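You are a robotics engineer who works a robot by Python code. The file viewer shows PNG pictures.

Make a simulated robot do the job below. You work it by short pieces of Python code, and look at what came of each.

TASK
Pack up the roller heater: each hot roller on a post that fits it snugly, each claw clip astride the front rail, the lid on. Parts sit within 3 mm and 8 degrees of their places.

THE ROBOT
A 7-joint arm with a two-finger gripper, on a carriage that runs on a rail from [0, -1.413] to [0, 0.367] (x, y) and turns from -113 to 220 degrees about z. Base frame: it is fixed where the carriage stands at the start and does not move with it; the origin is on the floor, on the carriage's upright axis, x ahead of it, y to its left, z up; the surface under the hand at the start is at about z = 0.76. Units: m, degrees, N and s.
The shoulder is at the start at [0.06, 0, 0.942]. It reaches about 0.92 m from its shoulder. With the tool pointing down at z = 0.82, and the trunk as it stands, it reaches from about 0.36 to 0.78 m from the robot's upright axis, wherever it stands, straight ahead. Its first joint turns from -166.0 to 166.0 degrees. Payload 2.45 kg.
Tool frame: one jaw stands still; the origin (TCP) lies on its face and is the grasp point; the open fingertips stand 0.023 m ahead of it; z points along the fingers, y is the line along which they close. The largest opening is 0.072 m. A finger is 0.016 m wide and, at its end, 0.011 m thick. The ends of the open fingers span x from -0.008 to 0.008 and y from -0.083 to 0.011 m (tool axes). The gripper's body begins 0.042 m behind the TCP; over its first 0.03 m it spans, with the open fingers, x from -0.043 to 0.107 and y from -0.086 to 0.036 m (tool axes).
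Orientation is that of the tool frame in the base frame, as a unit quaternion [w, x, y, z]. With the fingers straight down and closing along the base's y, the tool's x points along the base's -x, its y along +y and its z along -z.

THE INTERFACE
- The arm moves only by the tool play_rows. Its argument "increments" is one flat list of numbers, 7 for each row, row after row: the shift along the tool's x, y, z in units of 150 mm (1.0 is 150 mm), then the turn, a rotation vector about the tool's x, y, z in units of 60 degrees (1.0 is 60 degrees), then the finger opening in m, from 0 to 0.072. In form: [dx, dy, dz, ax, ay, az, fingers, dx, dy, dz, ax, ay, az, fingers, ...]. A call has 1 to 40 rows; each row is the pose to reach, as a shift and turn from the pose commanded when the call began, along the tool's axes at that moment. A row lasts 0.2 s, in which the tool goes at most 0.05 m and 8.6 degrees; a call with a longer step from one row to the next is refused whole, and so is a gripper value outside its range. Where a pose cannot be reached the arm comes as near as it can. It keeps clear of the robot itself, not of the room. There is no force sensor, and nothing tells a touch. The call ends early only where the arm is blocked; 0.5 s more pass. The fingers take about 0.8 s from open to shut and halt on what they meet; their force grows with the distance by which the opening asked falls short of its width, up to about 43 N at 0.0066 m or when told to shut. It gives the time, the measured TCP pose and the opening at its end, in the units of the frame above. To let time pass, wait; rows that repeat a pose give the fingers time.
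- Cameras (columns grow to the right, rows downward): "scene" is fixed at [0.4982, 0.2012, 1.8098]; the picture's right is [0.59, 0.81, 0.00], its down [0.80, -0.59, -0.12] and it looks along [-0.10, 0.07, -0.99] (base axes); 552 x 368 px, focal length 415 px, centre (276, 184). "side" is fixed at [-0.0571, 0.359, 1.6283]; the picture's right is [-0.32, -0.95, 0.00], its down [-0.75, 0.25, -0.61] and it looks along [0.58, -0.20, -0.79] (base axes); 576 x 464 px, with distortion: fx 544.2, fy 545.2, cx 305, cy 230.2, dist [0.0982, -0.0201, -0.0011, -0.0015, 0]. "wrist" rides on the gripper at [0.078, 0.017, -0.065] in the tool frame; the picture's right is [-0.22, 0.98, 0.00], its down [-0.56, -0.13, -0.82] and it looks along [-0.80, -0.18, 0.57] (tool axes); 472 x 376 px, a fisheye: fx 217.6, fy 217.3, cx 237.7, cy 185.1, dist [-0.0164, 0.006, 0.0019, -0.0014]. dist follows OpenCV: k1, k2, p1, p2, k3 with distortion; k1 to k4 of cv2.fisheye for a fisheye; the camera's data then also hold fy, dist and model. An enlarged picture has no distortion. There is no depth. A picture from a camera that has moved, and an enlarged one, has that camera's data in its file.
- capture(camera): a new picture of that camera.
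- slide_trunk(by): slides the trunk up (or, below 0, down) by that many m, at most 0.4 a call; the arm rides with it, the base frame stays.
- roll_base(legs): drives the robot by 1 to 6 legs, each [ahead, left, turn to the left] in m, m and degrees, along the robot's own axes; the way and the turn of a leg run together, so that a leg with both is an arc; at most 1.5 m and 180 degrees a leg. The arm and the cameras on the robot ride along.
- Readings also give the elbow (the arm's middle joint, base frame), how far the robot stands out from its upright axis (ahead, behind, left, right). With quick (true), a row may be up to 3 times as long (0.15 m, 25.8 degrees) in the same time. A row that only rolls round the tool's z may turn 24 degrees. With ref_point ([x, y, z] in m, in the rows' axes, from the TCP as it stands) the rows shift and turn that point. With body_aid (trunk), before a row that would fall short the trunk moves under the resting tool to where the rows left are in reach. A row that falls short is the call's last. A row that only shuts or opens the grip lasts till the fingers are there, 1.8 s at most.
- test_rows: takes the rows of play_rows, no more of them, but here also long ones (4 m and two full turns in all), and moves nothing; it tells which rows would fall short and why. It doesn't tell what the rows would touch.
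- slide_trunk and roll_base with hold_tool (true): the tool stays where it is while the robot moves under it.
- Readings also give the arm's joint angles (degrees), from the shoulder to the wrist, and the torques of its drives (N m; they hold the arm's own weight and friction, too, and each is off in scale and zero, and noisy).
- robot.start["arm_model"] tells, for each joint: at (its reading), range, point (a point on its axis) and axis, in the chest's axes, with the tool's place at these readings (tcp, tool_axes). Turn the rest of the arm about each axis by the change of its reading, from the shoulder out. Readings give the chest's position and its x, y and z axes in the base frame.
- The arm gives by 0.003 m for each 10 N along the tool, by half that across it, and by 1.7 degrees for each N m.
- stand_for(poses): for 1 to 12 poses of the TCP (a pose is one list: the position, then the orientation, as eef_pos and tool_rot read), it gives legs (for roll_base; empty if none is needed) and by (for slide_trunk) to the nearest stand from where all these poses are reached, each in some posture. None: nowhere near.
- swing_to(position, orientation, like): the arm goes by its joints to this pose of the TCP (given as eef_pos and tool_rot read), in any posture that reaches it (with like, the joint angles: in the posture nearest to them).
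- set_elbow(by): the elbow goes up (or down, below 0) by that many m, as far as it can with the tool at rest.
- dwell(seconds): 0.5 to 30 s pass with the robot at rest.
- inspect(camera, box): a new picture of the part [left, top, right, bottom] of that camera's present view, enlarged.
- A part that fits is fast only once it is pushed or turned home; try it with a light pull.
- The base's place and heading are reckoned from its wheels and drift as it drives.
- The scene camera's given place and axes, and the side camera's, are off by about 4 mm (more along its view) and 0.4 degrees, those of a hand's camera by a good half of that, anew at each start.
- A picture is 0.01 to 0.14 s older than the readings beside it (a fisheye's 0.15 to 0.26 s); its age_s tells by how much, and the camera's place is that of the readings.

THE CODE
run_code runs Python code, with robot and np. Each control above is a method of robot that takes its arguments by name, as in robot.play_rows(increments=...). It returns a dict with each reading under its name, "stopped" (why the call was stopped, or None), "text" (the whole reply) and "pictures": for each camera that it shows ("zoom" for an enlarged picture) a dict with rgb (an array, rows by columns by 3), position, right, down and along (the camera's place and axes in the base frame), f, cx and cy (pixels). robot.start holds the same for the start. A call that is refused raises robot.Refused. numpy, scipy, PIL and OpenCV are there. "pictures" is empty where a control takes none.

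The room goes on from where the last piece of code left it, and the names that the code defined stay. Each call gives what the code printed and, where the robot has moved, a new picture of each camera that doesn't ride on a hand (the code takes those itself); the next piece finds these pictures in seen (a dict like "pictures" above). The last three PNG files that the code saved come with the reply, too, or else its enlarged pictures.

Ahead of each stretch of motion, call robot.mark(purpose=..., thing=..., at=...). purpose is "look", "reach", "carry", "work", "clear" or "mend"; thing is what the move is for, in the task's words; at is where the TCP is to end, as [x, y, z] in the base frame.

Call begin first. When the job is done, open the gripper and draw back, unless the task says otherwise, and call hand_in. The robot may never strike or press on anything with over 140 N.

Request:
begin()

```text
The code runs in /workdir/runs/start0.
t: 0.0
eef_pos: [0.4167, -0.1639, 1.0714]
tool_rot: [0.001, 0.0, 1.0, 0.001]
gripper_width: 0.0722
joint angles: [19.5, 5.6, -5.5, 107.0, -22.1, 79.8, -47.9]
joint torques: [0.27, -12.16, 0.14, -8.5, -0.19, -0.06, -0.04]
elbow: [0.1314, -0.0263, 1.342]
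trunk travel left (down, up): [-0.425, 0.165]
robot x, y, heading: [-0.0016, 0.001, -0.1]
stands out: [0.481, 0.228, 0.577, 1.623]
chest position: [0.0001, -0.0001, 0.9421]
chest axes: [[1.0, 0.0, 0.0], [0.0, 1.0, 0.0], [0.0, 0.0, 1.0]]
at 0 s; pictures: scene, side
```

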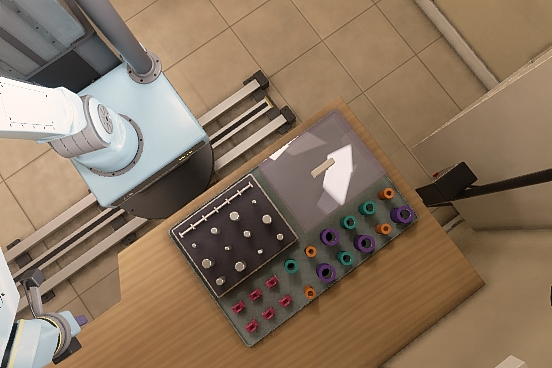

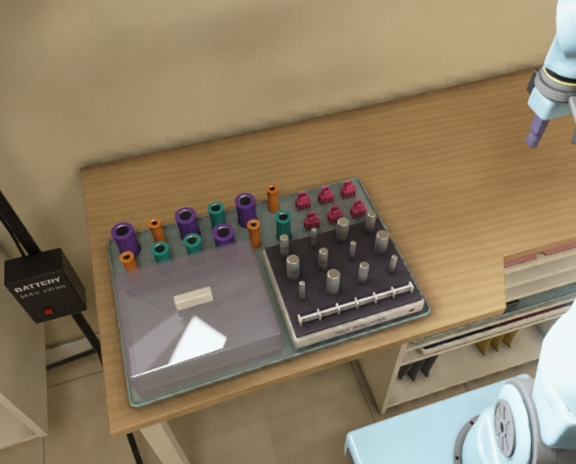

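```python
import numpy as np, cv2, json
from PIL import Image
print(robot.start.keys())
for k,v in robot.start.items():
    if k not in('pictures','text'): print(k, v)
for c,p in robot.start['pictures'].items():
    print(c,{k:v for k,v in p.items() if k!='rgb'})
r=robot.inspect(camera='scene',box=[160,160,310,310]); Z1=r['pictures']['zoom']
print({k:v for k,v in Z1.items() if k!='rgb'},Z1['rgb'].shape)
Image.fromarray(Z1['rgb']).save('z1.png')
r=robot.inspect(camera='side',box=[250,170,440,360]); Z2=r['pictures']['zoom']
print({k:v for k,v in Z2.items() if k!='rgb'},Z2['rgb'].shape)
Image.fromarray(Z2['rgb']).save('z2.png')
r=robot.inspect(camera='side',box=[90,170,310,420]); Z3=r['pictures']['zoom']
Image.fromarray(Z3['rgb']).save('z3.png')
```

```text
dict_keys(['stopped', 'text', 't', 'eef_pos', 'tool_rot', 'gripper_width', 'joint angles', 'joint torques', 'elbow', 'trunk travel left (down, up)', 'robot x, y, heading', 'stands out', 'chest position', 'chest axes', 'pictures', 'arm_model'])
stopped None
t 0.0
eef_pos [0.4167, -0.1639, 1.0714]
tool_rot [0.001, 0.0, 1.0, 0.001]
gripper_width 0.0722
joint angles [19.5, 5.6, -5.5, 107.0, -22.1, 79.8, -47.9]
joint torques [0.27, -12.16, 0.14, -8.5, -0.19, -0.06, -0.04]
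elbow [0.1314, -0.0263, 1.342]
trunk travel left (down, up) [-0.425, 0.165]
robot x, y, heading [-0.0016, 0.001, -0.1]
stands out [0.481, 0.228, 0.577, 1.623]
chest position [0.0001, -0.0001, 0.9421]
chest axes [[1.0, 0.0, 0.0], [0.0, 1.0, 0.0], [0.0, 0.0, 1.0]]
arm_model {'at': [19.51, 5.58, -5.53, 106.96, -22.09, 79.81, -47.94], 'range': [[-164.0, 164.0], [-84.0, 118.0], [-147.0, 147.0], [2.0, 147.0], [-164.0, 164.0], [-164.0, 164.0], [-172.0, 172.0]], 'point': [[0.06, 0.0, -0.1684], [0.06, 0.0, 0.0], [0.0712, -0.0039, 0.1212], [0.1317, -0.0293, 0.4003], [0.2318, -0.076, 0.3959], [0.416, -0.1628, 0.3115], [0.416, -0.1628, 0.2415]], 'axis': [[0.0, 0.0, -1.0], [0.3339, 0.9426, 0.0], [0.0916, -0.0324, 0.9953], [0.4228, 0.9062, -0.0094], [0.8357, -0.3938, -0.3828], [0.643, 0.5803, -0.4999], [0.0002, 0.0003, -1.0]], 'slides': [False, False, False, False, False, False, False], 'tcp': [0.416, -0.1628, 0.1299], 'tool_axes': [[-1.0, 0.0, -0.0002], [0.0, 1.0, 0.0003], [0.0002, 0.0003, -1.0]]}
scene {'position': array([0.4982, 0.2012, 1.8098]), 'right': array([0.5904, 0.8071, 0.    ]), 'down': array([ 0.8012, -0.5861, -0.1205]), 'along': array([-0.0972,  0.0711, -0.9927]), 'f': 414.8, 'cx': 276.0, 'cy': 184.0, 'age_s': 0.096}
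wrist {'position': array([ 0.3394, -0.1454,  1.1371]), 'right': array([2.192e-01, 9.756e-01, 4.000e-04]), 'down': array([ 0.558 , -0.1258,  0.8203]), 'along': array([ 0.8004, -0.1795, -0.572 ]), 'f': 217.6, 'cx': 237.7, 'cy': 185.1, 'fy': 217.3, 'dist': array([-0.0164,  0.006 ,  0.0019, -0.0014]), 'model': 'fisheye', 'age_s': 0.185}
side {'position': array([-0.0571,  0.359 ,  1.6283]), 'right': array([-0.319 , -0.9478,  0.    ]), 'down': array([-0.7487,  0.252 , -0.6132]), 'along': array([ 0.5811, -0.1956, -0.7899]), 'f': 544.2, 'cx': 305.0, 'cy': 230.2, 'fy': 545.2, 'dist': array([ 0.0982, -0.0201, -0.0011, -0.0015,  0.    ]), 'model': 'radial', 'age_s': 0.038}
{'position': array([0.4982, 0.2012, 1.8098]), 'right': array([0.5904, 0.8071, 0.    ]), 'down': array([ 0.8012, -0.5861, -0.1205]), 'along': array([-0.0972,  0.0711, -0.9927]), 'f': 1017.6, 'cx': 376.6, 'cy': 58.9, 'age_s': 0.096} (368, 552, 3)
{'position': array([-0.0571,  0.359 ,  1.6283]), 'right': array([-0.319 , -0.9478,  0.    ]), 'down': array([-0.7487,  0.252 , -0.6132]), 'along': array([ 0.5811, -0.1956, -0.7899]), 'f': 1327.6, 'cx': 191.0, 'cy': 146.1, 'age_s': 0.038} (461, 576, 3)
at 0 s; pictures: z1.png, z2.png, z3.png
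```

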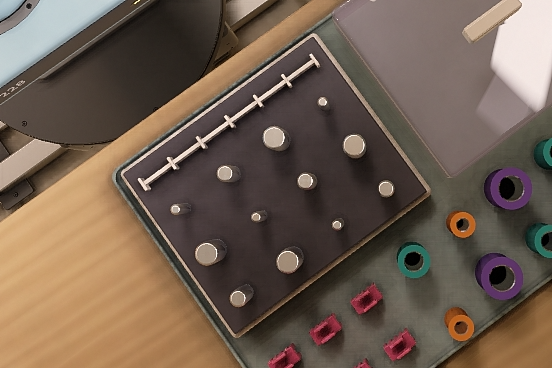

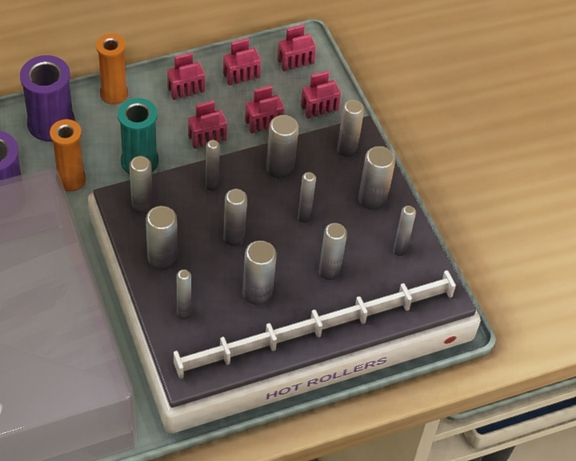

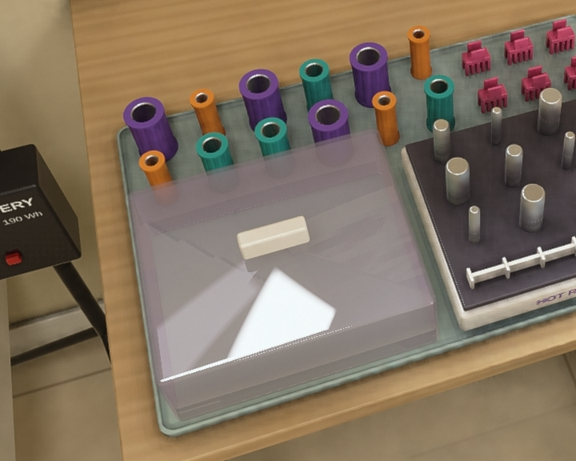

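```python
Z={}
def zoom(name,cam,box,scale=2):
    r=robot.inspect(camera=cam,box=box); p=r['pictures']['zoom']; Z[name]=p
    im=Image.fromarray(p['rgb']); im=im.resize((im.width*scale,im.height*scale),Image.BICUBIC); im.save(name+'.png')
    print(name,p['rgb'].shape,p['f'],p['cx'],p['cy'])
    return p
zoom('s_heat','scene',[165,170,305,305])
zoom('s_clip','scene',[222,268,312,340])
zoom('s_rolA','scene',[278,225,368,305])
```

```text
s_heat (368, 552, 3) 1130.6 387.8 38.2
s_clip (368, 552, 3) 2120.0 322.0 -429.3
s_rolA (368, 552, 3) 1908.0 59.8 -188.6
at 0 s; pictures: s_heat.png, s_clip.png, s_rolA.png
```

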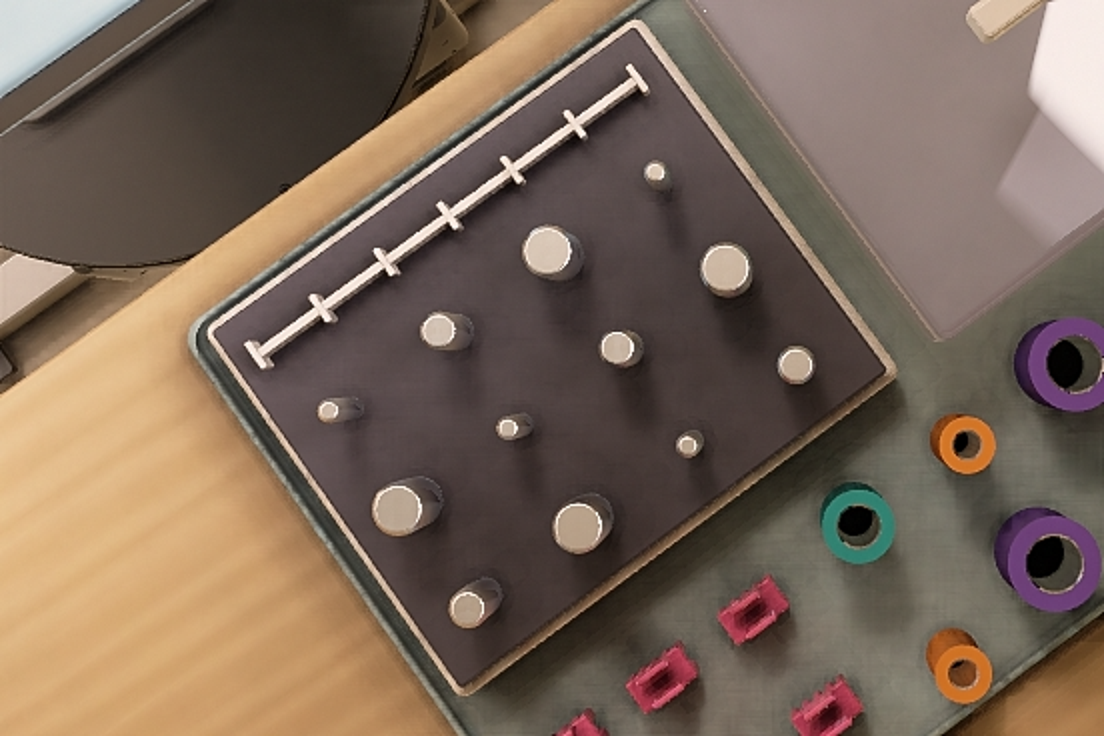

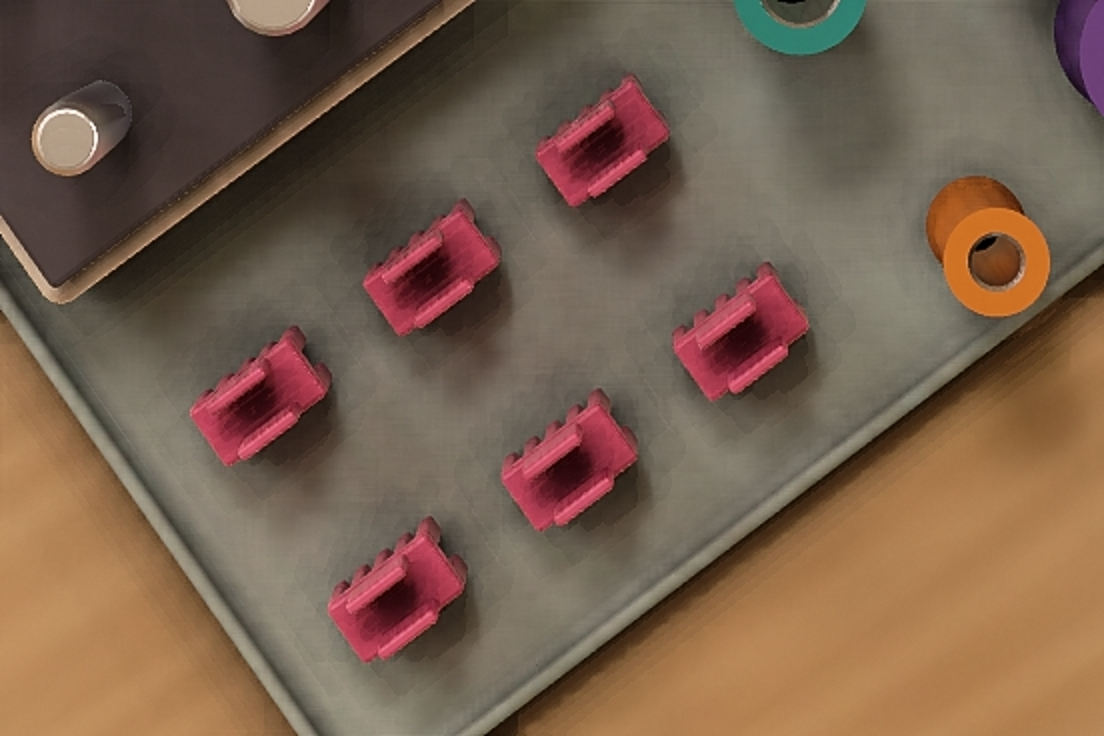

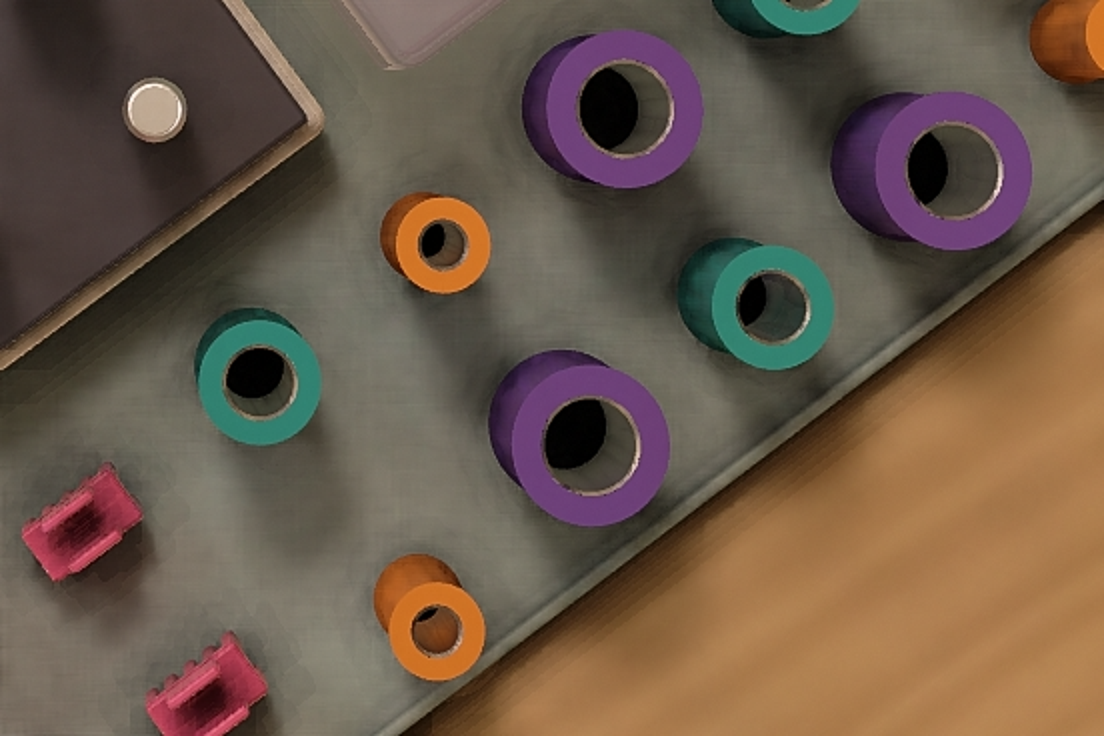

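```python
zoom('s_rolB','scene',[335,180,425,250])
zoom('d_clip','side',[290,170,386,246])
zoom('d_rail','side',[285,270,430,350])
```

```text
s_rolB (368, 552, 3) 2180.5 -270.7 21.0
d_clip (461, 576, 3) 3267.5 90.1 363.2
d_rail (461, 576, 3) 2169.6 79.6 -85.9
at 0 s; pictures: s_rolB.png, d_clip.png, d_rail.png
```

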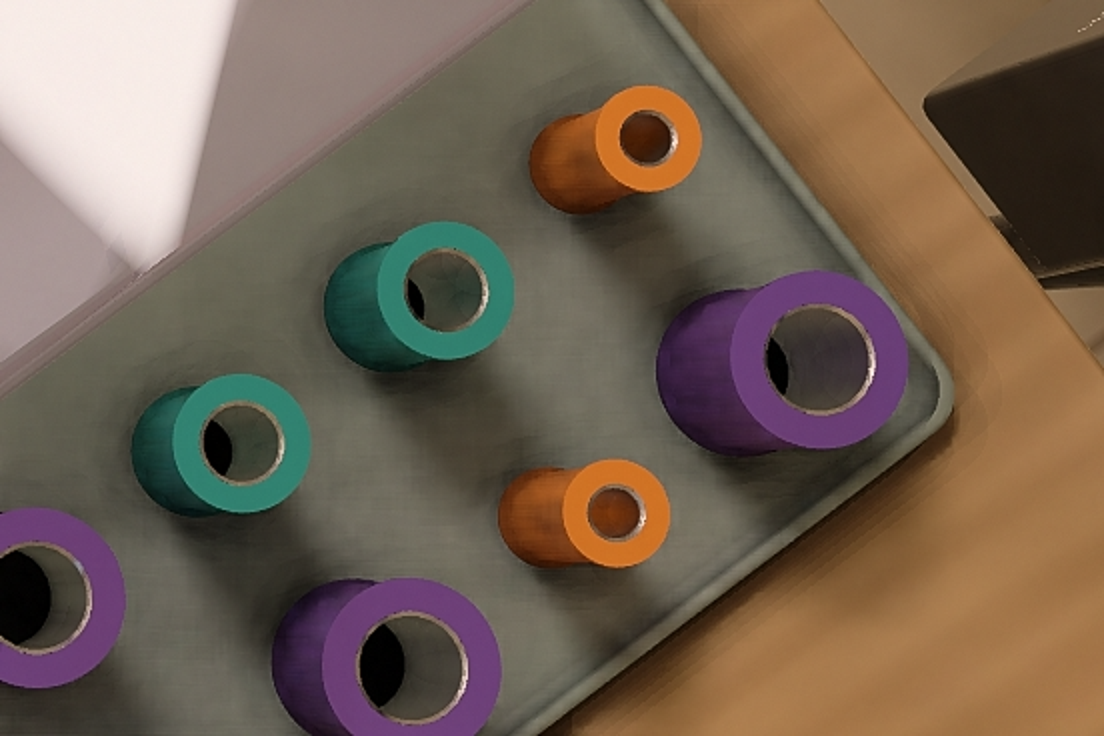

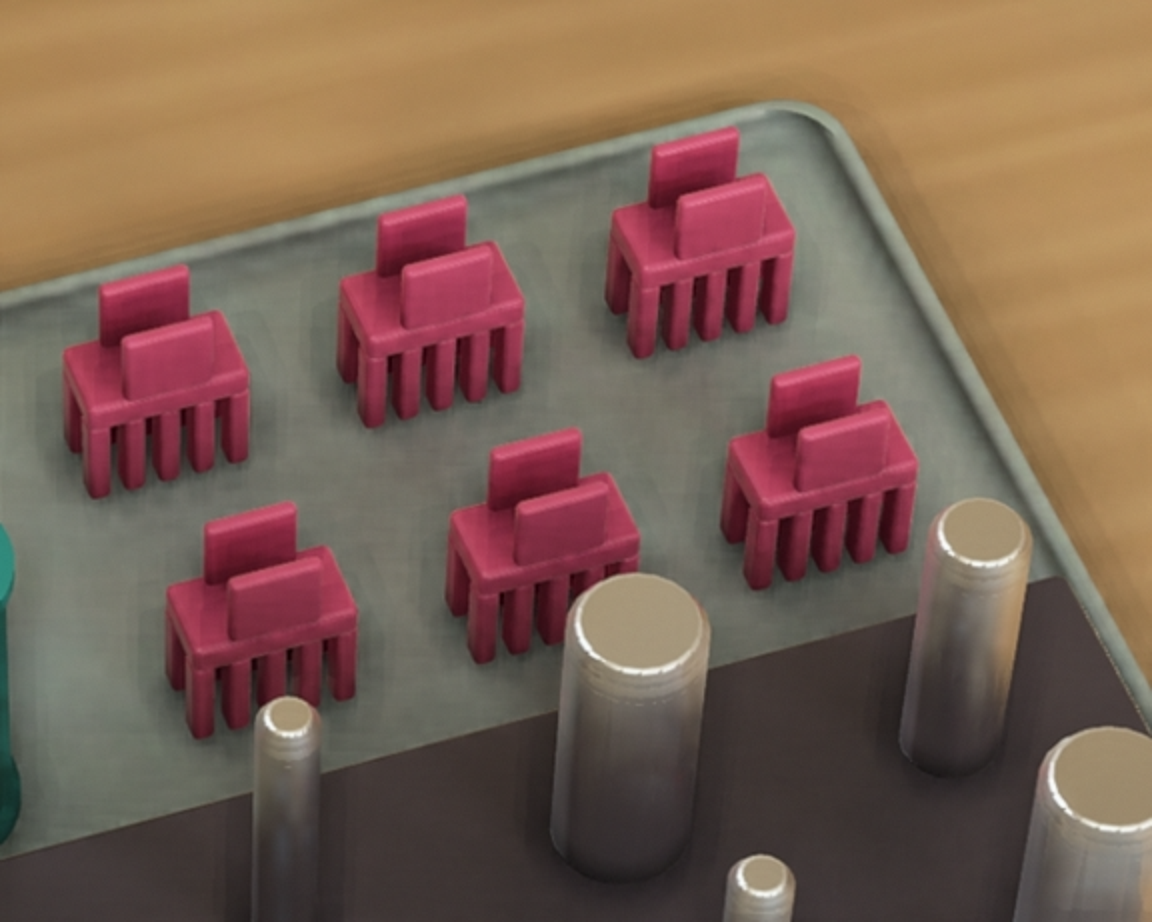

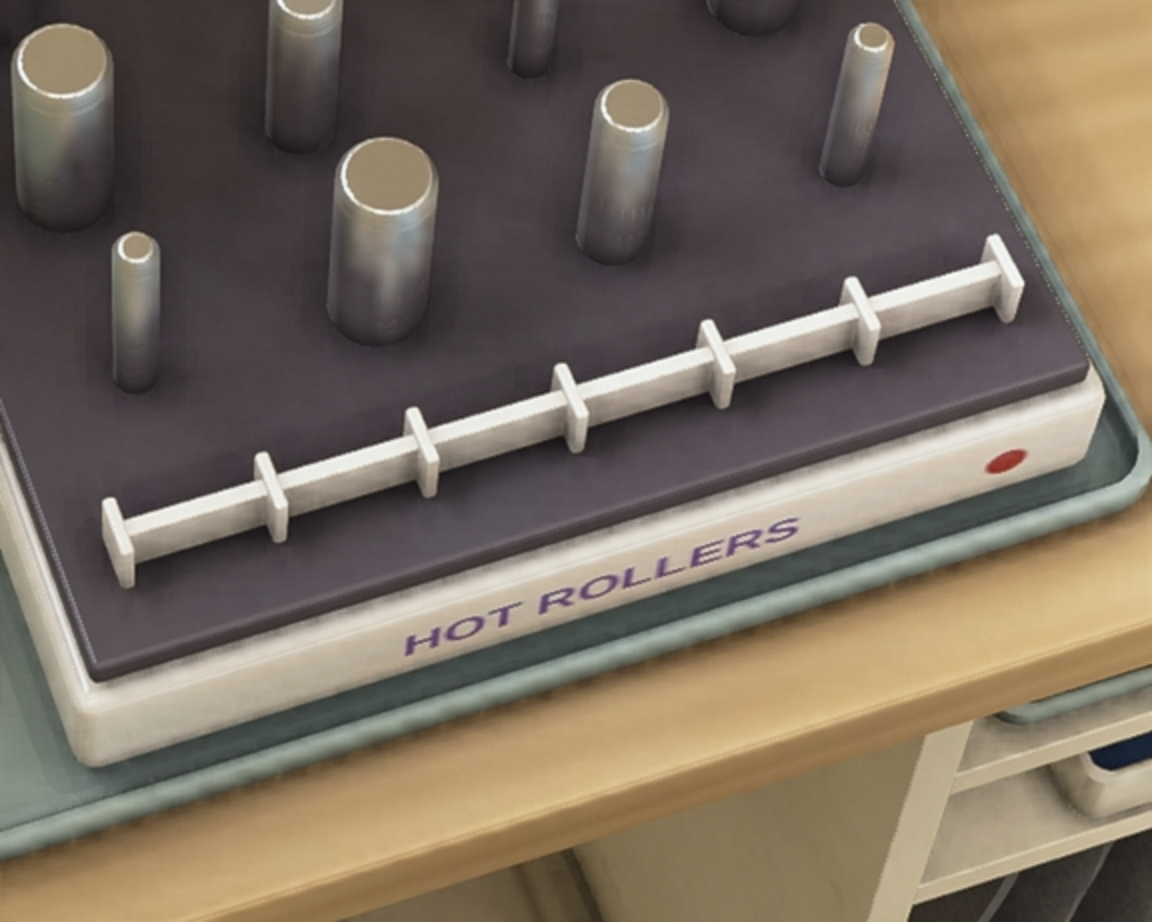

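```python
zoom('s_lid','scene',[250,100,400,240])
zoom('d_grip','side',[480,60,576,160])
r=robot.capture(camera='wrist'); W0=r['pictures']['wrist']
Image.fromarray(W0['rgb']).resize((944,752),Image.BICUBIC).save('w0.png')
```

```text
s_lid (368, 552, 3) 1090.3 147.2 220.8
d_grip (461, 576, 3) 2548.2 -735.9 780.8
at 0 s; pictures: s_lid.png, d_grip.png, w0.png
```

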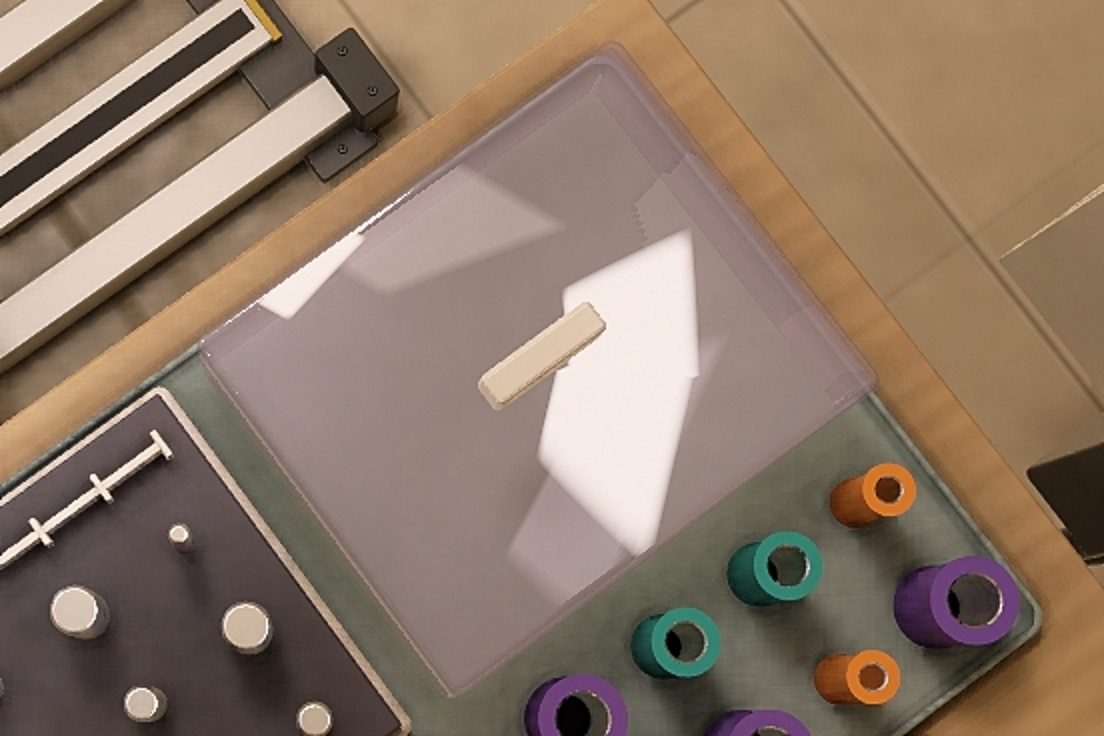

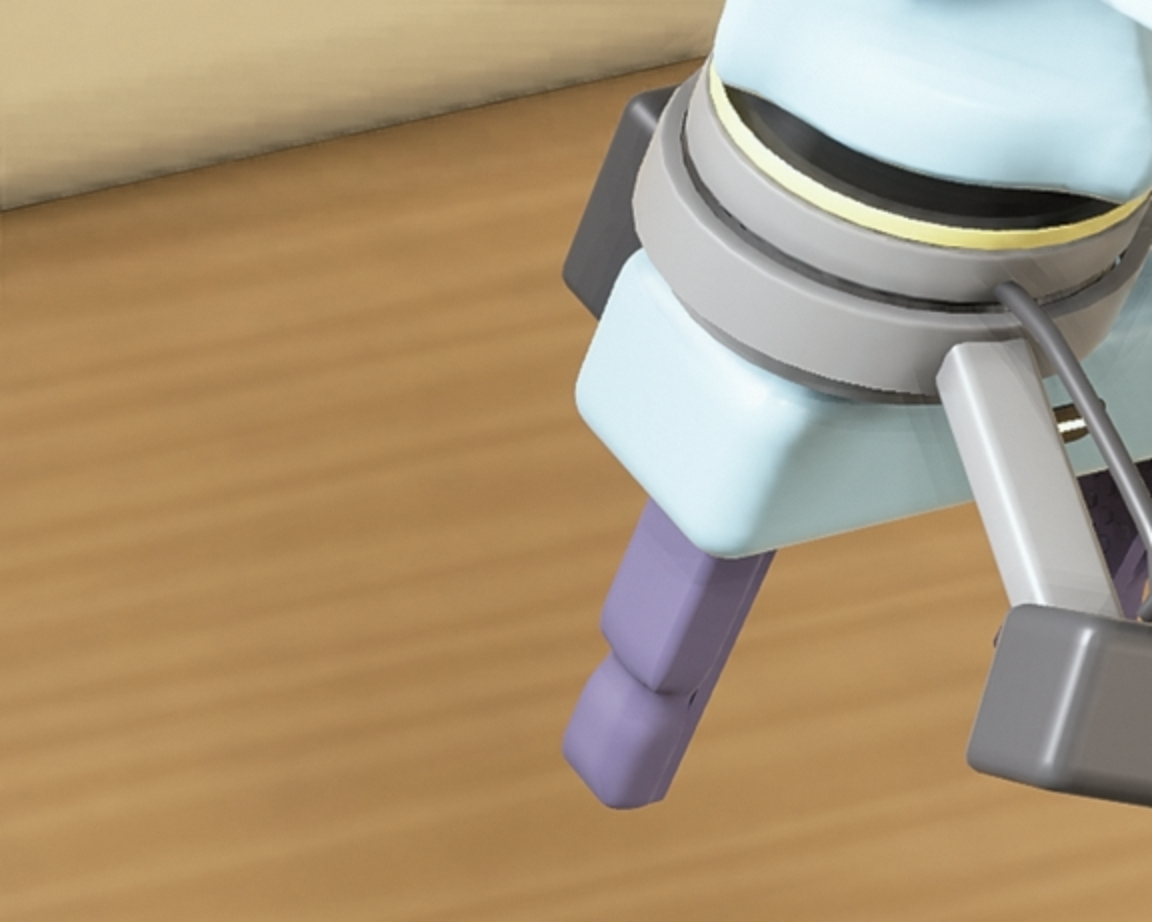

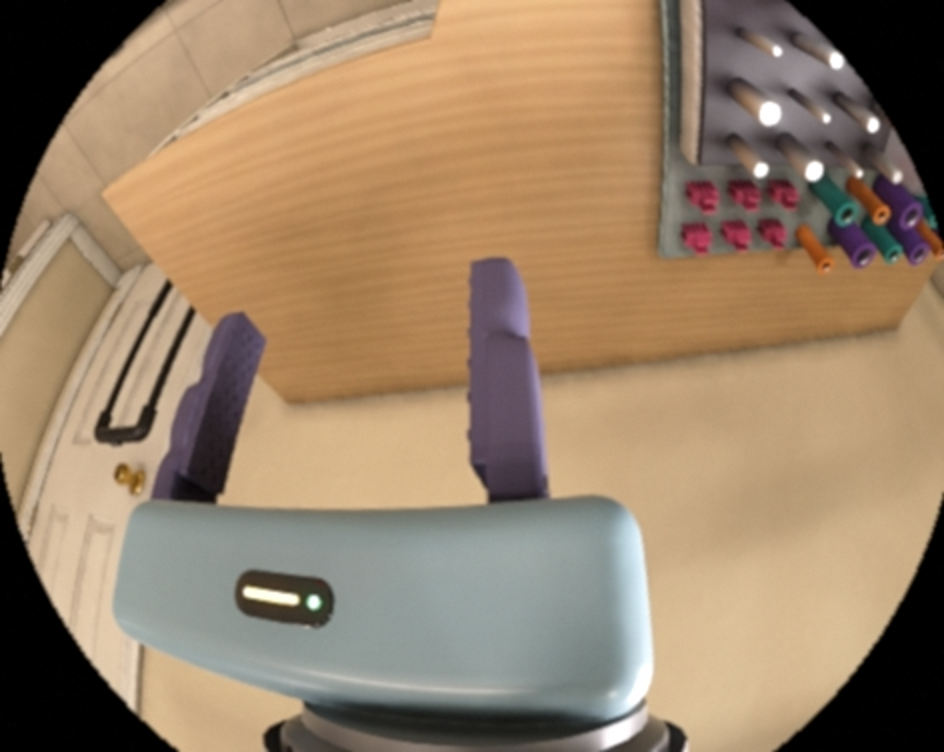

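```python
from scipy.spatial.transform import Rotation as Rot
from scipy.optimize import least_squares
def camR(p): 
    M=np.array([p['right'],p['down'],p['along']],float); U,_,Vt=np.linalg.svd(M); return U@Vt
def ray(p,u,v):
    f=p['f']; fy=p.get('fy',f); m=p.get('model')
    if m=='fisheye':
        K=np.array([[f,0,p['cx']],[0,fy,p['cy']],[0,0,1.]])
        xd=(u-p['cx'])/f; yd=(v-p['cy'])/fy; td=np.hypot(xd,yd); th=td; k=p['dist']
        for _ in range(20): th=td/(1+k[0]*th**2+k[1]*th**4+k[2]*th**6+k[3]*th**8)
        d=np.array([np.sin(th)*xd/max(td,1e-9),np.sin(th)*yd/max(td,1e-9),np.cos(th)])
    elif m=='radial':
        K=np.array([[f,0,p['cx']],[0,fy,p['cy']],[0,0,1.]])
        x=cv2.undistortPoints(np.array([[[u,v]]],float),K,np.array(p['dist']))[0,0]; d=np.array([x[0],x[1],1])
    else: d=np.array([(u-p['cx'])/f,(v-p['cy'])/fy,1])
    d=camR(p).T@d; return np.array(p['position'],float),d/np.linalg.norm(d)
def proj(p,X):
    X=np.asarray(X,float); one=X.ndim==1; X=np.atleast_2d(X)
    c=(X-p['position'])@camR(p).T; f=p['f']; fy=p.get('fy',f); m=p.get('model')
    if m=='fisheye':
        r=np.hypot(c[:,0],c[:,1]); th=np.arctan2(r,c[:,2]); k=p['dist']
        td=th*(1+k[0]*th**2+k[1]*th**4+k[2]*th**6+k[3]*th**8); x=td*c[:,0]/np.maximum(r,1e-9); y=td*c[:,1]/np.maximum(r,1e-9)
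    else:
        x=c[:,0]/c[:,2]; y=c[:,1]/c[:,2]
        if m=='radial':
            k1,k2,p1,p2,k3=p['dist']; r2=x*x+y*y; g=1+k1*r2+k2*r2**2+k3*r2**3
            x,y=x*g+2*p1*x*y+p2*(r2+2*x*x), y*g+p1*(r2+2*y*y)+2*p2*x*y
    o=np.stack([f*x+p['cx'],fy*y+p['cy']],1); return o[0] if one else o
def onz(p,u,v,z):
    o,d=ray(p,u,v); return o+d*(z-o[2])/d[2]
def tri(rays):
    A=np.zeros((3,3)); b=np.zeros(3)
    for o,d in rays:
        M=np.eye(3)-np.outer(d,d); A+=M; b+=M@o
    X=np.linalg.solve(A,b); res=[np.linalg.norm(np.cross(X-o,d)) for o,d in rays]
    return X,np.array(res)
np.set_printoptions(precision=4,suppress=True,linewidth=160)
ps=[(328,411),(438,330),(547,250),(654,172),(397,510),(508,428),(617,348),(725,268),(467,609),(578,527),(688,445),(796,365)]
pd=[(409,210),(335,230),(260,251),(184,274),(380,156),(309,177),(236,197),(161,216),(353,106),(284,125),(213,144),(141,163)]
psz='SMLSLSMLMLSM'
P0=[]
for a,b,s in zip(ps,pd,psz):
    X,res=tri([ray(Z['s_heat'],a[0]/2,a[1]/2),ray(Z2,*b)]); P0.append(X); print(s,X,res)
P0=np.array(P0)
print('rollers')
rs=[('M','s_rolA',(260,382),(440,88)),('S','s_rolA',(443,245),(385,100)),('L','s_rolA',(625,108),(329,114)),('M','s_rolB',(242,444),(271,128)),('M','s_rolB',(446,290),(212,144)),('S','s_rolB',(649,138),(152,161)),
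    ('S','s_rolA',(437,631),(419,35)),('L','s_rolA',(591,445),(369,55)),('M','s_rolA',(773,307),(315,69)),('L','s_rolA',(954,170),(260,83)),('S','s_rolB',(616,513),(203,98)),('L','s_rolB',(819,359),(145,111))]
R0=[]
for s,n,a,b in rs:
    X,res=tri([ray(Z[n],a[0]/2,a[1]/2),ray(Z3,*b)]); R0.append(X); print(s,X,res)
R0=np.array(R0); rsz=''.join(r[0] for r in rs)
```

```text
S [0.4083 0.0368 0.8537] [0.0016 0.0016]
M [0.4082 0.0937 0.8553] [0.0018 0.0018]
L [0.4079 0.1501 0.8562] [0.0018 0.0018]
S [0.4077 0.2057 0.8548] [0.0018 0.0018]
L [0.4589 0.0371 0.8545] [0.0018 0.0018]
S [0.4585 0.0934 0.8533] [0.0016 0.0016]
M [0.4584 0.1497 0.8535] [0.0016 0.0016]
L [0.4582 0.2061 0.8558] [0.0017 0.0017]
M [0.509  0.0374 0.8547] [0.0019 0.0019]
L [0.5089 0.0935 0.8541] [0.0016 0.0016]
S [0.5085 0.15   0.8545] [0.0014 0.0014]
M [0.5084 0.2058 0.8549] [0.0013 0.0013]
rollers
M [0.5802 0.1868 0.8191] [0.001 0.001]
S [0.5798 0.2451 0.8231] [0.0011 0.0011]
L [0.5794 0.3034 0.8243] [0.001 0.001]
M [0.5796 0.3616 0.8254] [0.0014 0.0014]
M [0.5794 0.4202 0.8244] [0.0016 0.0016]
S [0.5794 0.479  0.8221] [0.0014 0.0014]
S [0.6565 0.1864 0.8202] [0.0013 0.0013]
L [0.6419 0.2453 0.825 ] [0.0011 0.0011]
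M [0.6418 0.3034 0.8243] [0.001 0.001]
L [0.6416 0.3615 0.8241] [0.0007 0.0007]
S [0.6417 0.4201 0.8227] [0.0009 0.0009]
L [0.6411 0.4777 0.8255] [0.001 0.001]
at 0 s; pictures: none, as the robot has not moved
```

```python
zoom('d_rolA','side',[200,175,296,252])
zoom('d_rolB','side',[105,200,201,277])
zoom('d_lidc','side',[225,290,321,367])
```

```text
d_rolA (461, 576, 3) 3266.1 628.5 329.9
d_rolB (461, 576, 3) 3276.6 1193.3 180.4
d_lidc (461, 576, 3) 3276.0 479.5 -357.6
at 0 s; pictures: d_rolA.png, d_rolB.png, d_lidc.png
```

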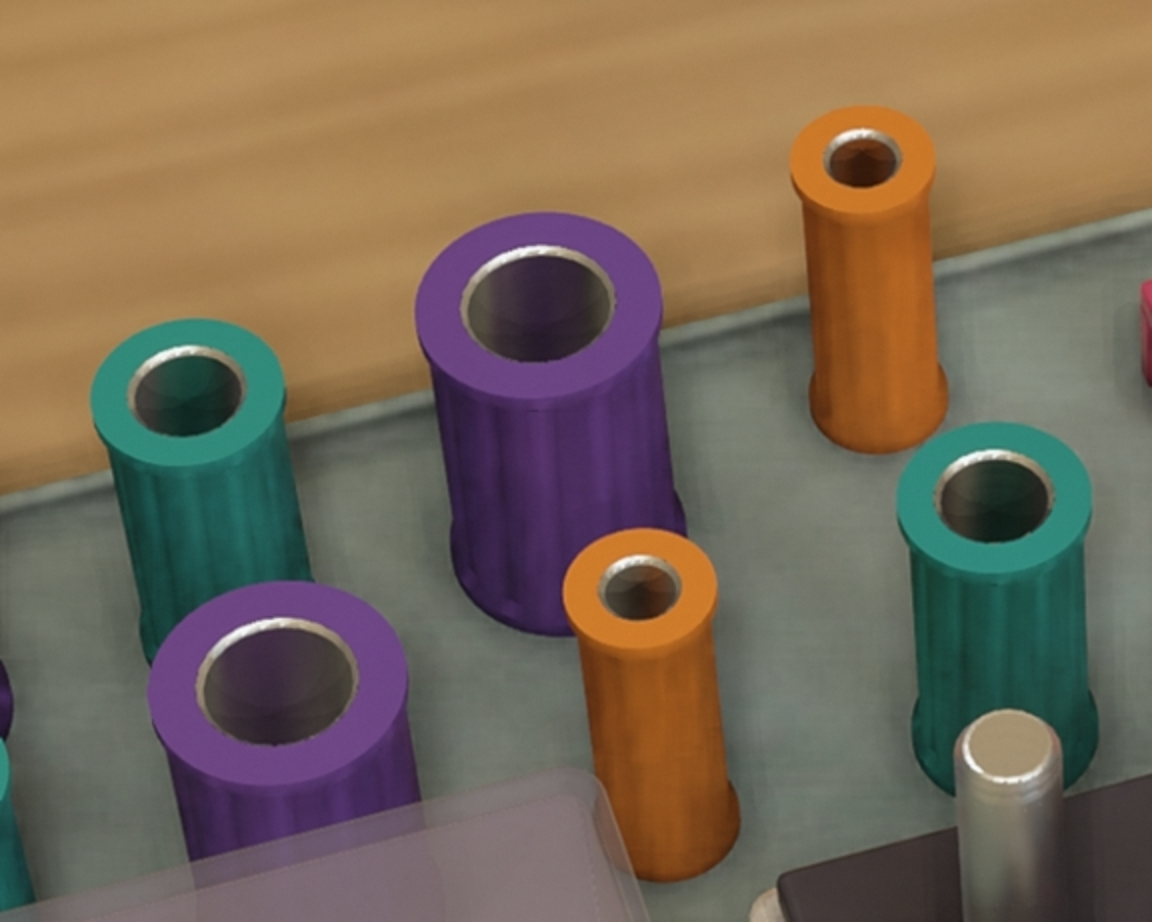

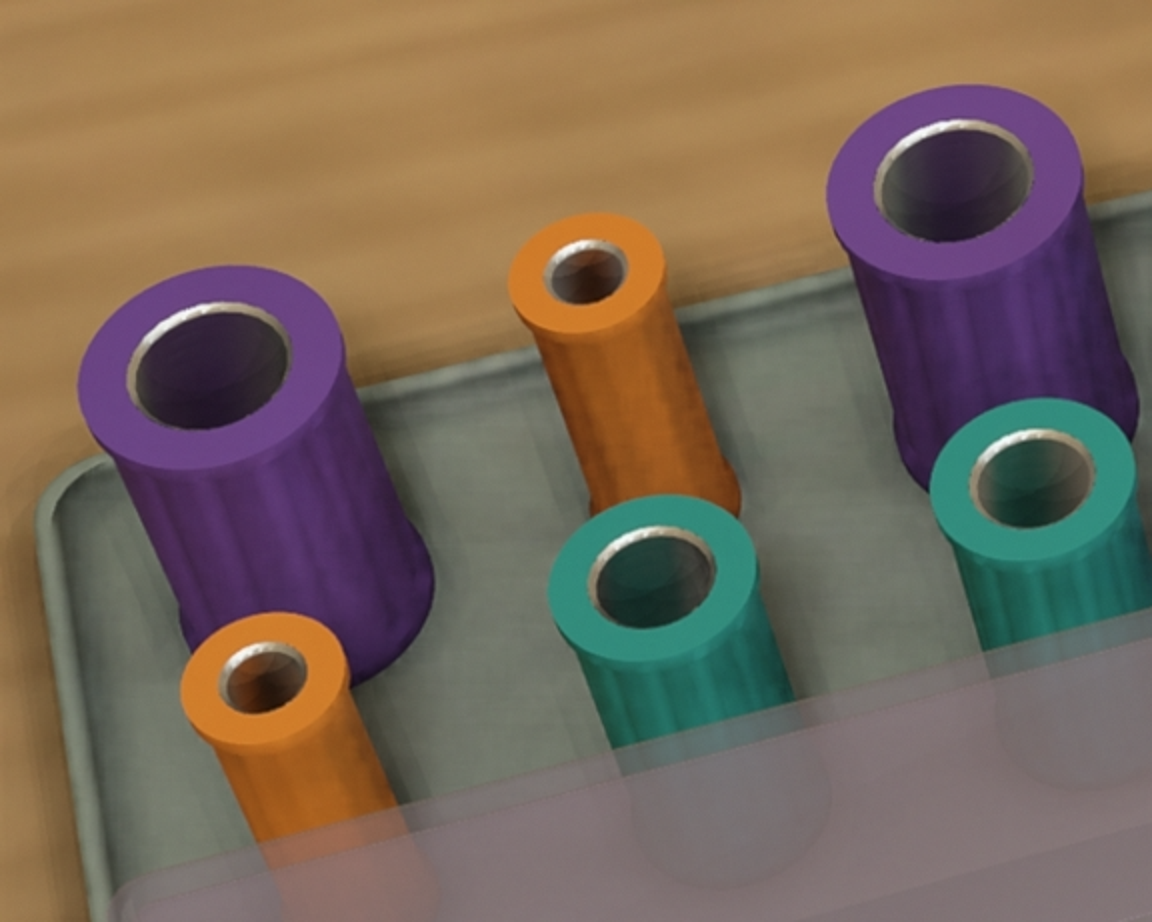

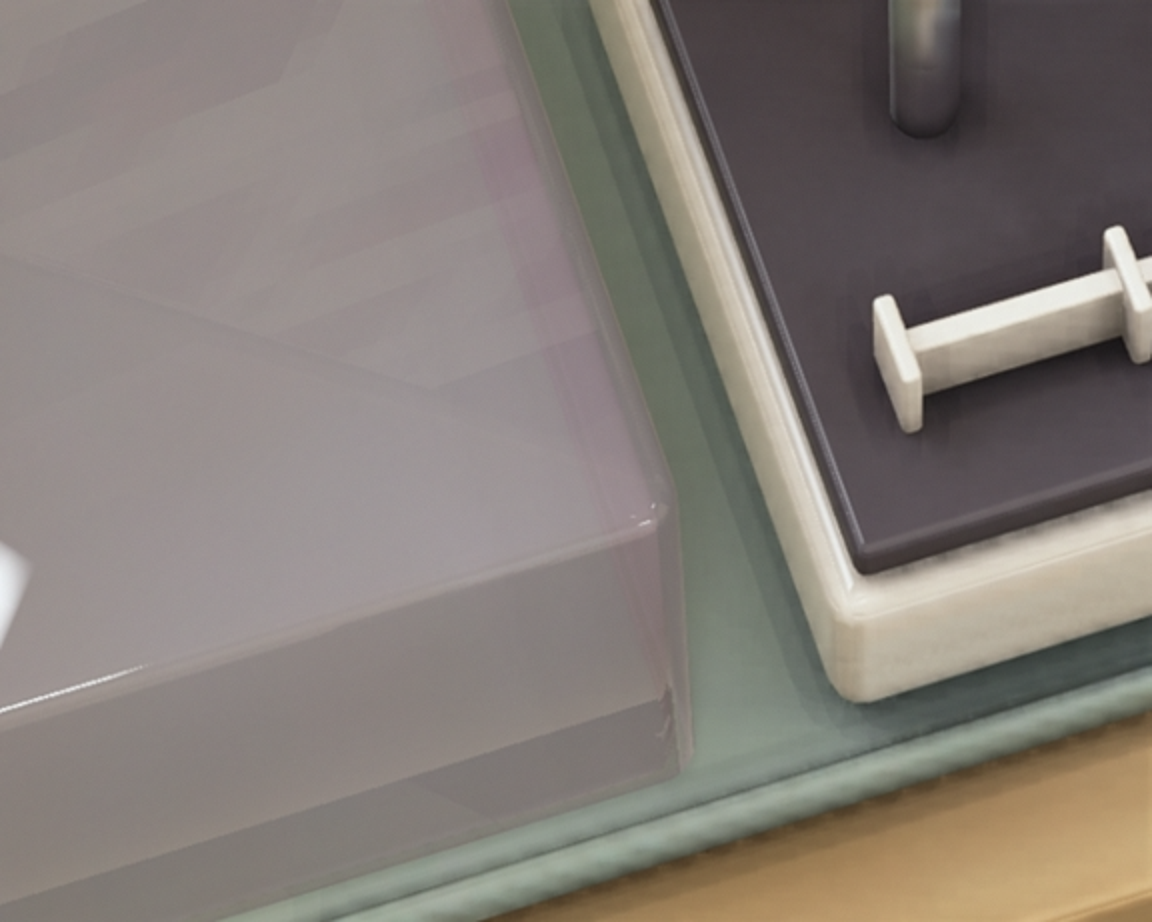

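```python
from scipy.ndimage import map_coordinates, gaussian_filter
BASE={c:robot.start['pictures'][c] for c in('scene','side','wrist')}
def zoom_at(cam,X,base=None,half=None):
    b=base or BASE[cam]; u,v=proj(b,X); H,W=b['rgb'].shape[:2]
    hw=half or W/12; hh=hw*H/W
    l=int(round(np.clip(u-hw,0,W-2*hw))); t=int(round(np.clip(v-hh,0,H-2*hh)))
    return robot.inspect(camera=cam,box=[l,t,int(l+2*hw),int(t+2*hh)])['pictures']['zoom']
def samp(img,pts):
    return np.stack([map_coordinates(img[...,c],[pts[...,1]-0.5,pts[...,0]-0.5],order=1,mode='nearest') for c in range(img.shape[2])],-1)
def edges(p,pts,nrm,w=5,sig=0.7,feat=None,sign=0):
    img=p['rgb'].astype(float)
    if feat is not None: img=feat(img)[...,None]
    img=gaussian_filter(img,(sig,sig,0))
    s=np.arange(-w,w+.01,0.25); q=pts[:,None,:]+s[None,:,None]*nrm[:,None,:]
    I=samp(img,q); g=(I[:,4:]-I[:,:-4]); G=np.linalg.norm(g,axis=2) if sign==0 else sign*g[...,0]
    k=G.argmax(1); ss=s[2:-2]; kk=np.clip(k,1,len(ss)-2); i=np.arange(len(pts))
    a,b,c=G[i,kk-1],G[i,kk],G[i,kk+1]; off=np.clip(0.5*(a-c)/np.minimum(a-2*b+c,-1e-6),-1,1)*0.25
    e=pts+(ss[kk]+off)[:,None]*nrm; H,W=img.shape[:2]
    ok=(k>0)&(k<len(ss)-1)&(e[:,0]>2)&(e[:,0]<W-2)&(e[:,1]>2)&(e[:,1]<H-2)
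    return e,np.where(ok,b,0)
def circ(C,r,n=72,a0=0,a1=2*np.pi):
    a=np.linspace(a0,a1,n,endpoint=False); return np.array(C)+r*np.stack([np.cos(a),np.sin(a),0*a],1)
def onz_many(p,uv,z):
    d=np.stack([(uv[:,0]-p['cx'])/p['f'],(uv[:,1]-p['cy'])/p['f'],np.ones(len(uv))],1)@camR(p)
    o=np.array(p['position']); return o+d*((z-o[2])/d[:,2])[:,None]
def fit_circle(p,C,r,ws=(9,4,2.5),feat=None,sign=0,thr=4,fixr=False):
    C=np.array(C,float)
    for w in ws:
        uv=proj(p,circ(C,r)); n=proj(p,circ(C,r*1.01))-uv
        t=np.roll(uv,-1,0)-np.roll(uv,1,0); nn=np.stack([t[:,1],-t[:,0]],1); nn*=np.sign((nn*n).sum(1))[:,None]; nn/=np.linalg.norm(nn,axis=1)[:,None]
        e,g=edges(p,uv,nn,w,feat=feat,sign=sign); m=g>thr
        X=onz_many(p,e[m],C[2])
        s=least_squares(lambda q:(np.hypot(X[:,0]-q[0],X[:,1]-q[1])-(r if fixr else q[2]))*1e3,[C[0],C[1],r],loss='cauchy',f_scale=0.15,x_scale=1e-3)
        C[:2]=s.x[:2]
        if not fixr: r=s.x[2]
    return C,r,np.median(np.abs(s.fun)),e[m]
RO={'S':0.0123,'M':0.016,'L':0.0202}; RB={'S':0.0065,'M':0.0098,'L':0.0128}; RP={'S':0.005,'M':0.008,'L':0.011}
sat=lambda im: im.max(2)-im.min(2)
RM=[]
for i,(s,X) in enumerate(zip(rsz,R0)):
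    row={}
    for cam in('scene','side'):
        p=zoom_at(cam,X)
        o=np.array(p['position']); 
        # start from the manual ray
        if cam=='scene': C=onz(Z[rs[i][1]],rs[i][2][0]/2,rs[i][2][1]/2,0.824)
        else: C=onz(Z3,*rs[i][3],0.824)
        Cb,rb,eb,_=fit_circle(p,C,RB[s],ws=(8,4,2.5),feat=sat,sign=1)
        Co,ro,eo,_=fit_circle(p,Cb,RO[s],ws=(4,3,2))
        row[cam]=(Co,ro,Cb,rb,p)
        print(i,s,cam,Co[:2],round(ro*2e3,2),round(eo,2),'| bore',(Cb-Co)[:2]*1e3,round(rb*2e3,2),round(eb,2))
    RM.append(row)
```

```text
0 M scene [0.5797 0.1858] 31.11 0.07 | bore [ 0.0303 -0.0242] 19.68 0.06
0 M side [0.579  0.1892] 31.04 0.05 | bore [ 0.2044 -0.0564] 19.45 0.04
1 S scene [0.5795 0.244 ] 24.15 0.05 | bore [0.0367 0.0254] 13.12 0.05
1 S side [0.5791 0.2473] 24.21 0.05 | bore [ 0.1118 -0.0283] 13.2 0.04
2 L scene [0.5794 0.3023] 40.14 0.06 | bore [0.0442 0.0664] 25.89 0.07
2 L side [0.5791 0.3057] 40.19 0.06 | bore [ 0.0955 -0.0319] 25.64 0.04
3 M scene [0.5792 0.3605] 31.11 0.07 | bore [0.0162 0.0338] 19.72 0.04
3 M side [0.5791 0.3639] 31.25 0.05 | bore [0.0616 0.0193] 19.52 0.05
4 M scene [0.5791 0.4187] 31.12 0.06 | bore [0.0702 0.1205] 19.62 0.06
4 M side [0.579  0.4221] 31.19 0.05 | bore [0.1517 0.0485] 19.48 0.04
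5 S scene [0.5789 0.4769] 24.14 0.05 | bore [ 0.0136 -0.0074] 13.17 0.06
5 S side [0.579  0.4804] 24.21 0.05 | bore [0.0568 0.045 ] 13.19 0.04
6 S scene [0.6557 0.1852] 24.18 0.05 | bore [0.0425 0.0287] 13.17 0.06
6 S side [0.655  0.1884] 24.1 0.05 | bore [ 0.1746 -0.0188] 13.18 0.08
7 L scene [0.6418 0.2442] 40.17 0.06 | bore [0.0497 0.0548] 25.91 0.06
7 L side [0.6412 0.2475] 40.17 0.06 | bore [ 0.2116 -0.024 ] 25.69 0.06
8 M scene [0.6417 0.3024] 31.17 0.04 | bore [0.0666 0.0906] 19.63 0.05
8 M side [0.6412 0.3057] 31.07 0.06 | bore [ 0.2009 -0.0069] 19.45 0.06
9 L scene [0.6415 0.3607] 40.17 0.06 | bore [0.0226 0.0812] 25.86 0.07
9 L side [0.6413 0.3639] 40.16 0.05 | bore [ 0.2288 -0.0426] 25.58 0.07
10 S scene [0.6414 0.4189] 24.17 0.06 | bore [-0.0093 -0.0025] 13.25 0.04
10 S side [0.6413 0.4222] 24.11 0.04 | bore [0.1376 0.0119] 13.18 0.06
11 L scene [0.6412 0.4771] 40.15 0.06 | bore [0.0611 0.1043] 25.89 0.07
11 L side [0.6413 0.4805] 40.18 0.04 | bore [0.2757 0.0333] 25.6 0.05
at 0 s; pictures: 038_zoom.png, 039_zoom.png, 040_zoom.png
```

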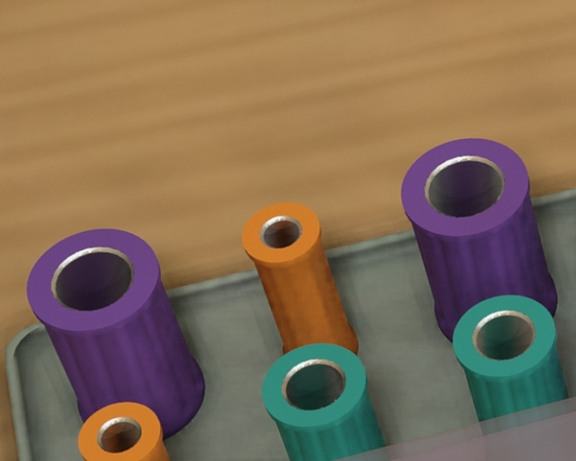

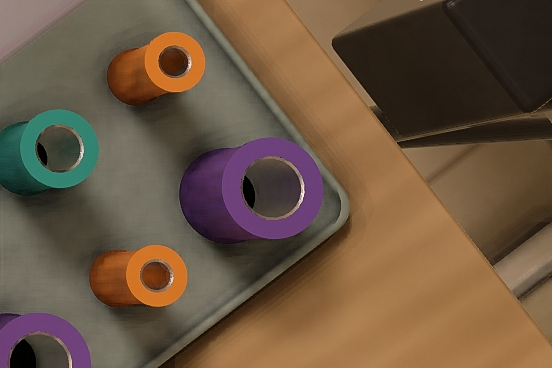

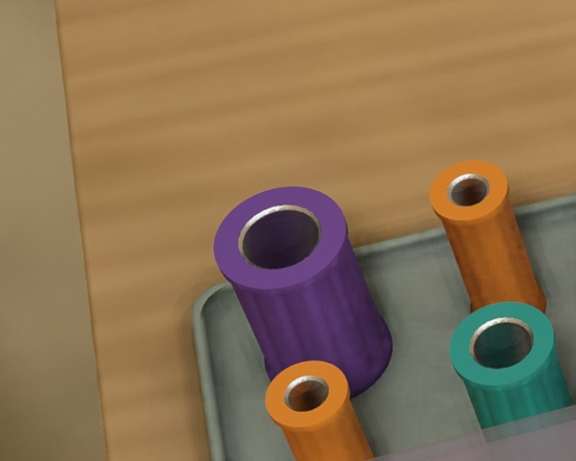

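```python
PM=[]; tiles=[]
gray=lambda im: im.mean(2)
for i,(s,X) in enumerate(zip(psz,P0)):
    row={}
    for cam in('scene','side'):
        p=zoom_at(cam,X)
        C=onz(Z['s_heat'],ps[i][0]/2,ps[i][1]/2,0.8545) if cam=='scene' else onz(Z2,*pd[i],0.8545)
        # flat disc: region with the colour of the centre
        uv=proj(p,C); c0=samp(gaussian_filter(p['rgb'].astype(float),(2,2,0)),uv[None])[0]
        ft=lambda im,c0=c0: np.minimum(np.linalg.norm(im-c0,axis=2),45)
        Cf,rf,ef,e=fit_circle(p,C,RP[s]-0.0016,ws=(6,3,2),feat=ft,sign=1)
        row[cam]=(Cf,rf,p)
        print(i,s,cam,Cf[:2],round(rf*2e3,2),round(ef,2))
        u,v=proj(p,Cf); im=cv2.resize(p['rgb'],None,fx=3,fy=3,interpolation=cv2.INTER_CUBIC)
        for q in e: cv2.circle(im,tuple(np.round(q*3-0.5).astype(int)),1,(255,0,0),-1)
        tiles.append(cv2.getRectSubPix(im,(240,240),(u*3,v*3)))
    PM.append(row)
Image.fromarray(np.vstack([np.hstack(tiles[k*6:k*6+6]) for k in range(4)])).save('posts.png')
```

```text
0 S scene [0.408  0.0356] 5.47 0.06
0 S side [0.4084 0.0385] 5.82 0.08
1 M scene [0.4079 0.0919] 11.41 0.06
1 M side [0.4083 0.0948] 11.67 0.06
2 L scene [0.4078 0.1482] 17.38 0.08
2 L side [0.4083 0.1511] 17.51 0.05
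3 S scene [0.4076 0.2045] 5.36 0.08
3 S side [0.4083 0.2074] 5.61 0.05
4 L scene [0.4583 0.0357] 17.43 0.07
4 L side [0.4586 0.0386] 17.69 0.04
5 S scene [0.4581 0.092 ] 5.46 0.07
5 S side [0.4586 0.0947] 5.69 0.07
6 M scene [0.458  0.1483] 11.42 0.07
6 M side [0.4585 0.1512] 11.61 0.07
7 L scene [0.4579 0.2047] 17.4 0.07
7 L side [0.4585 0.2075] 17.51 0.07
8 M scene [0.5086 0.0358] 11.47 0.07
8 M side [0.5089 0.0386] 11.74 0.05
9 L scene [0.5085 0.0921] 17.45 0.07
9 L side [0.5089 0.0949] 17.79 0.09
10 S scene [0.5083 0.1484] 5.48 0.08
10 S side [0.5091 0.1508] 6.17 0.12
11 M scene [0.5082 0.2047] 11.37 0.07
11 M side [0.5089 0.2076] 11.63 0.07
at 0 s; pictures: posts.png
```

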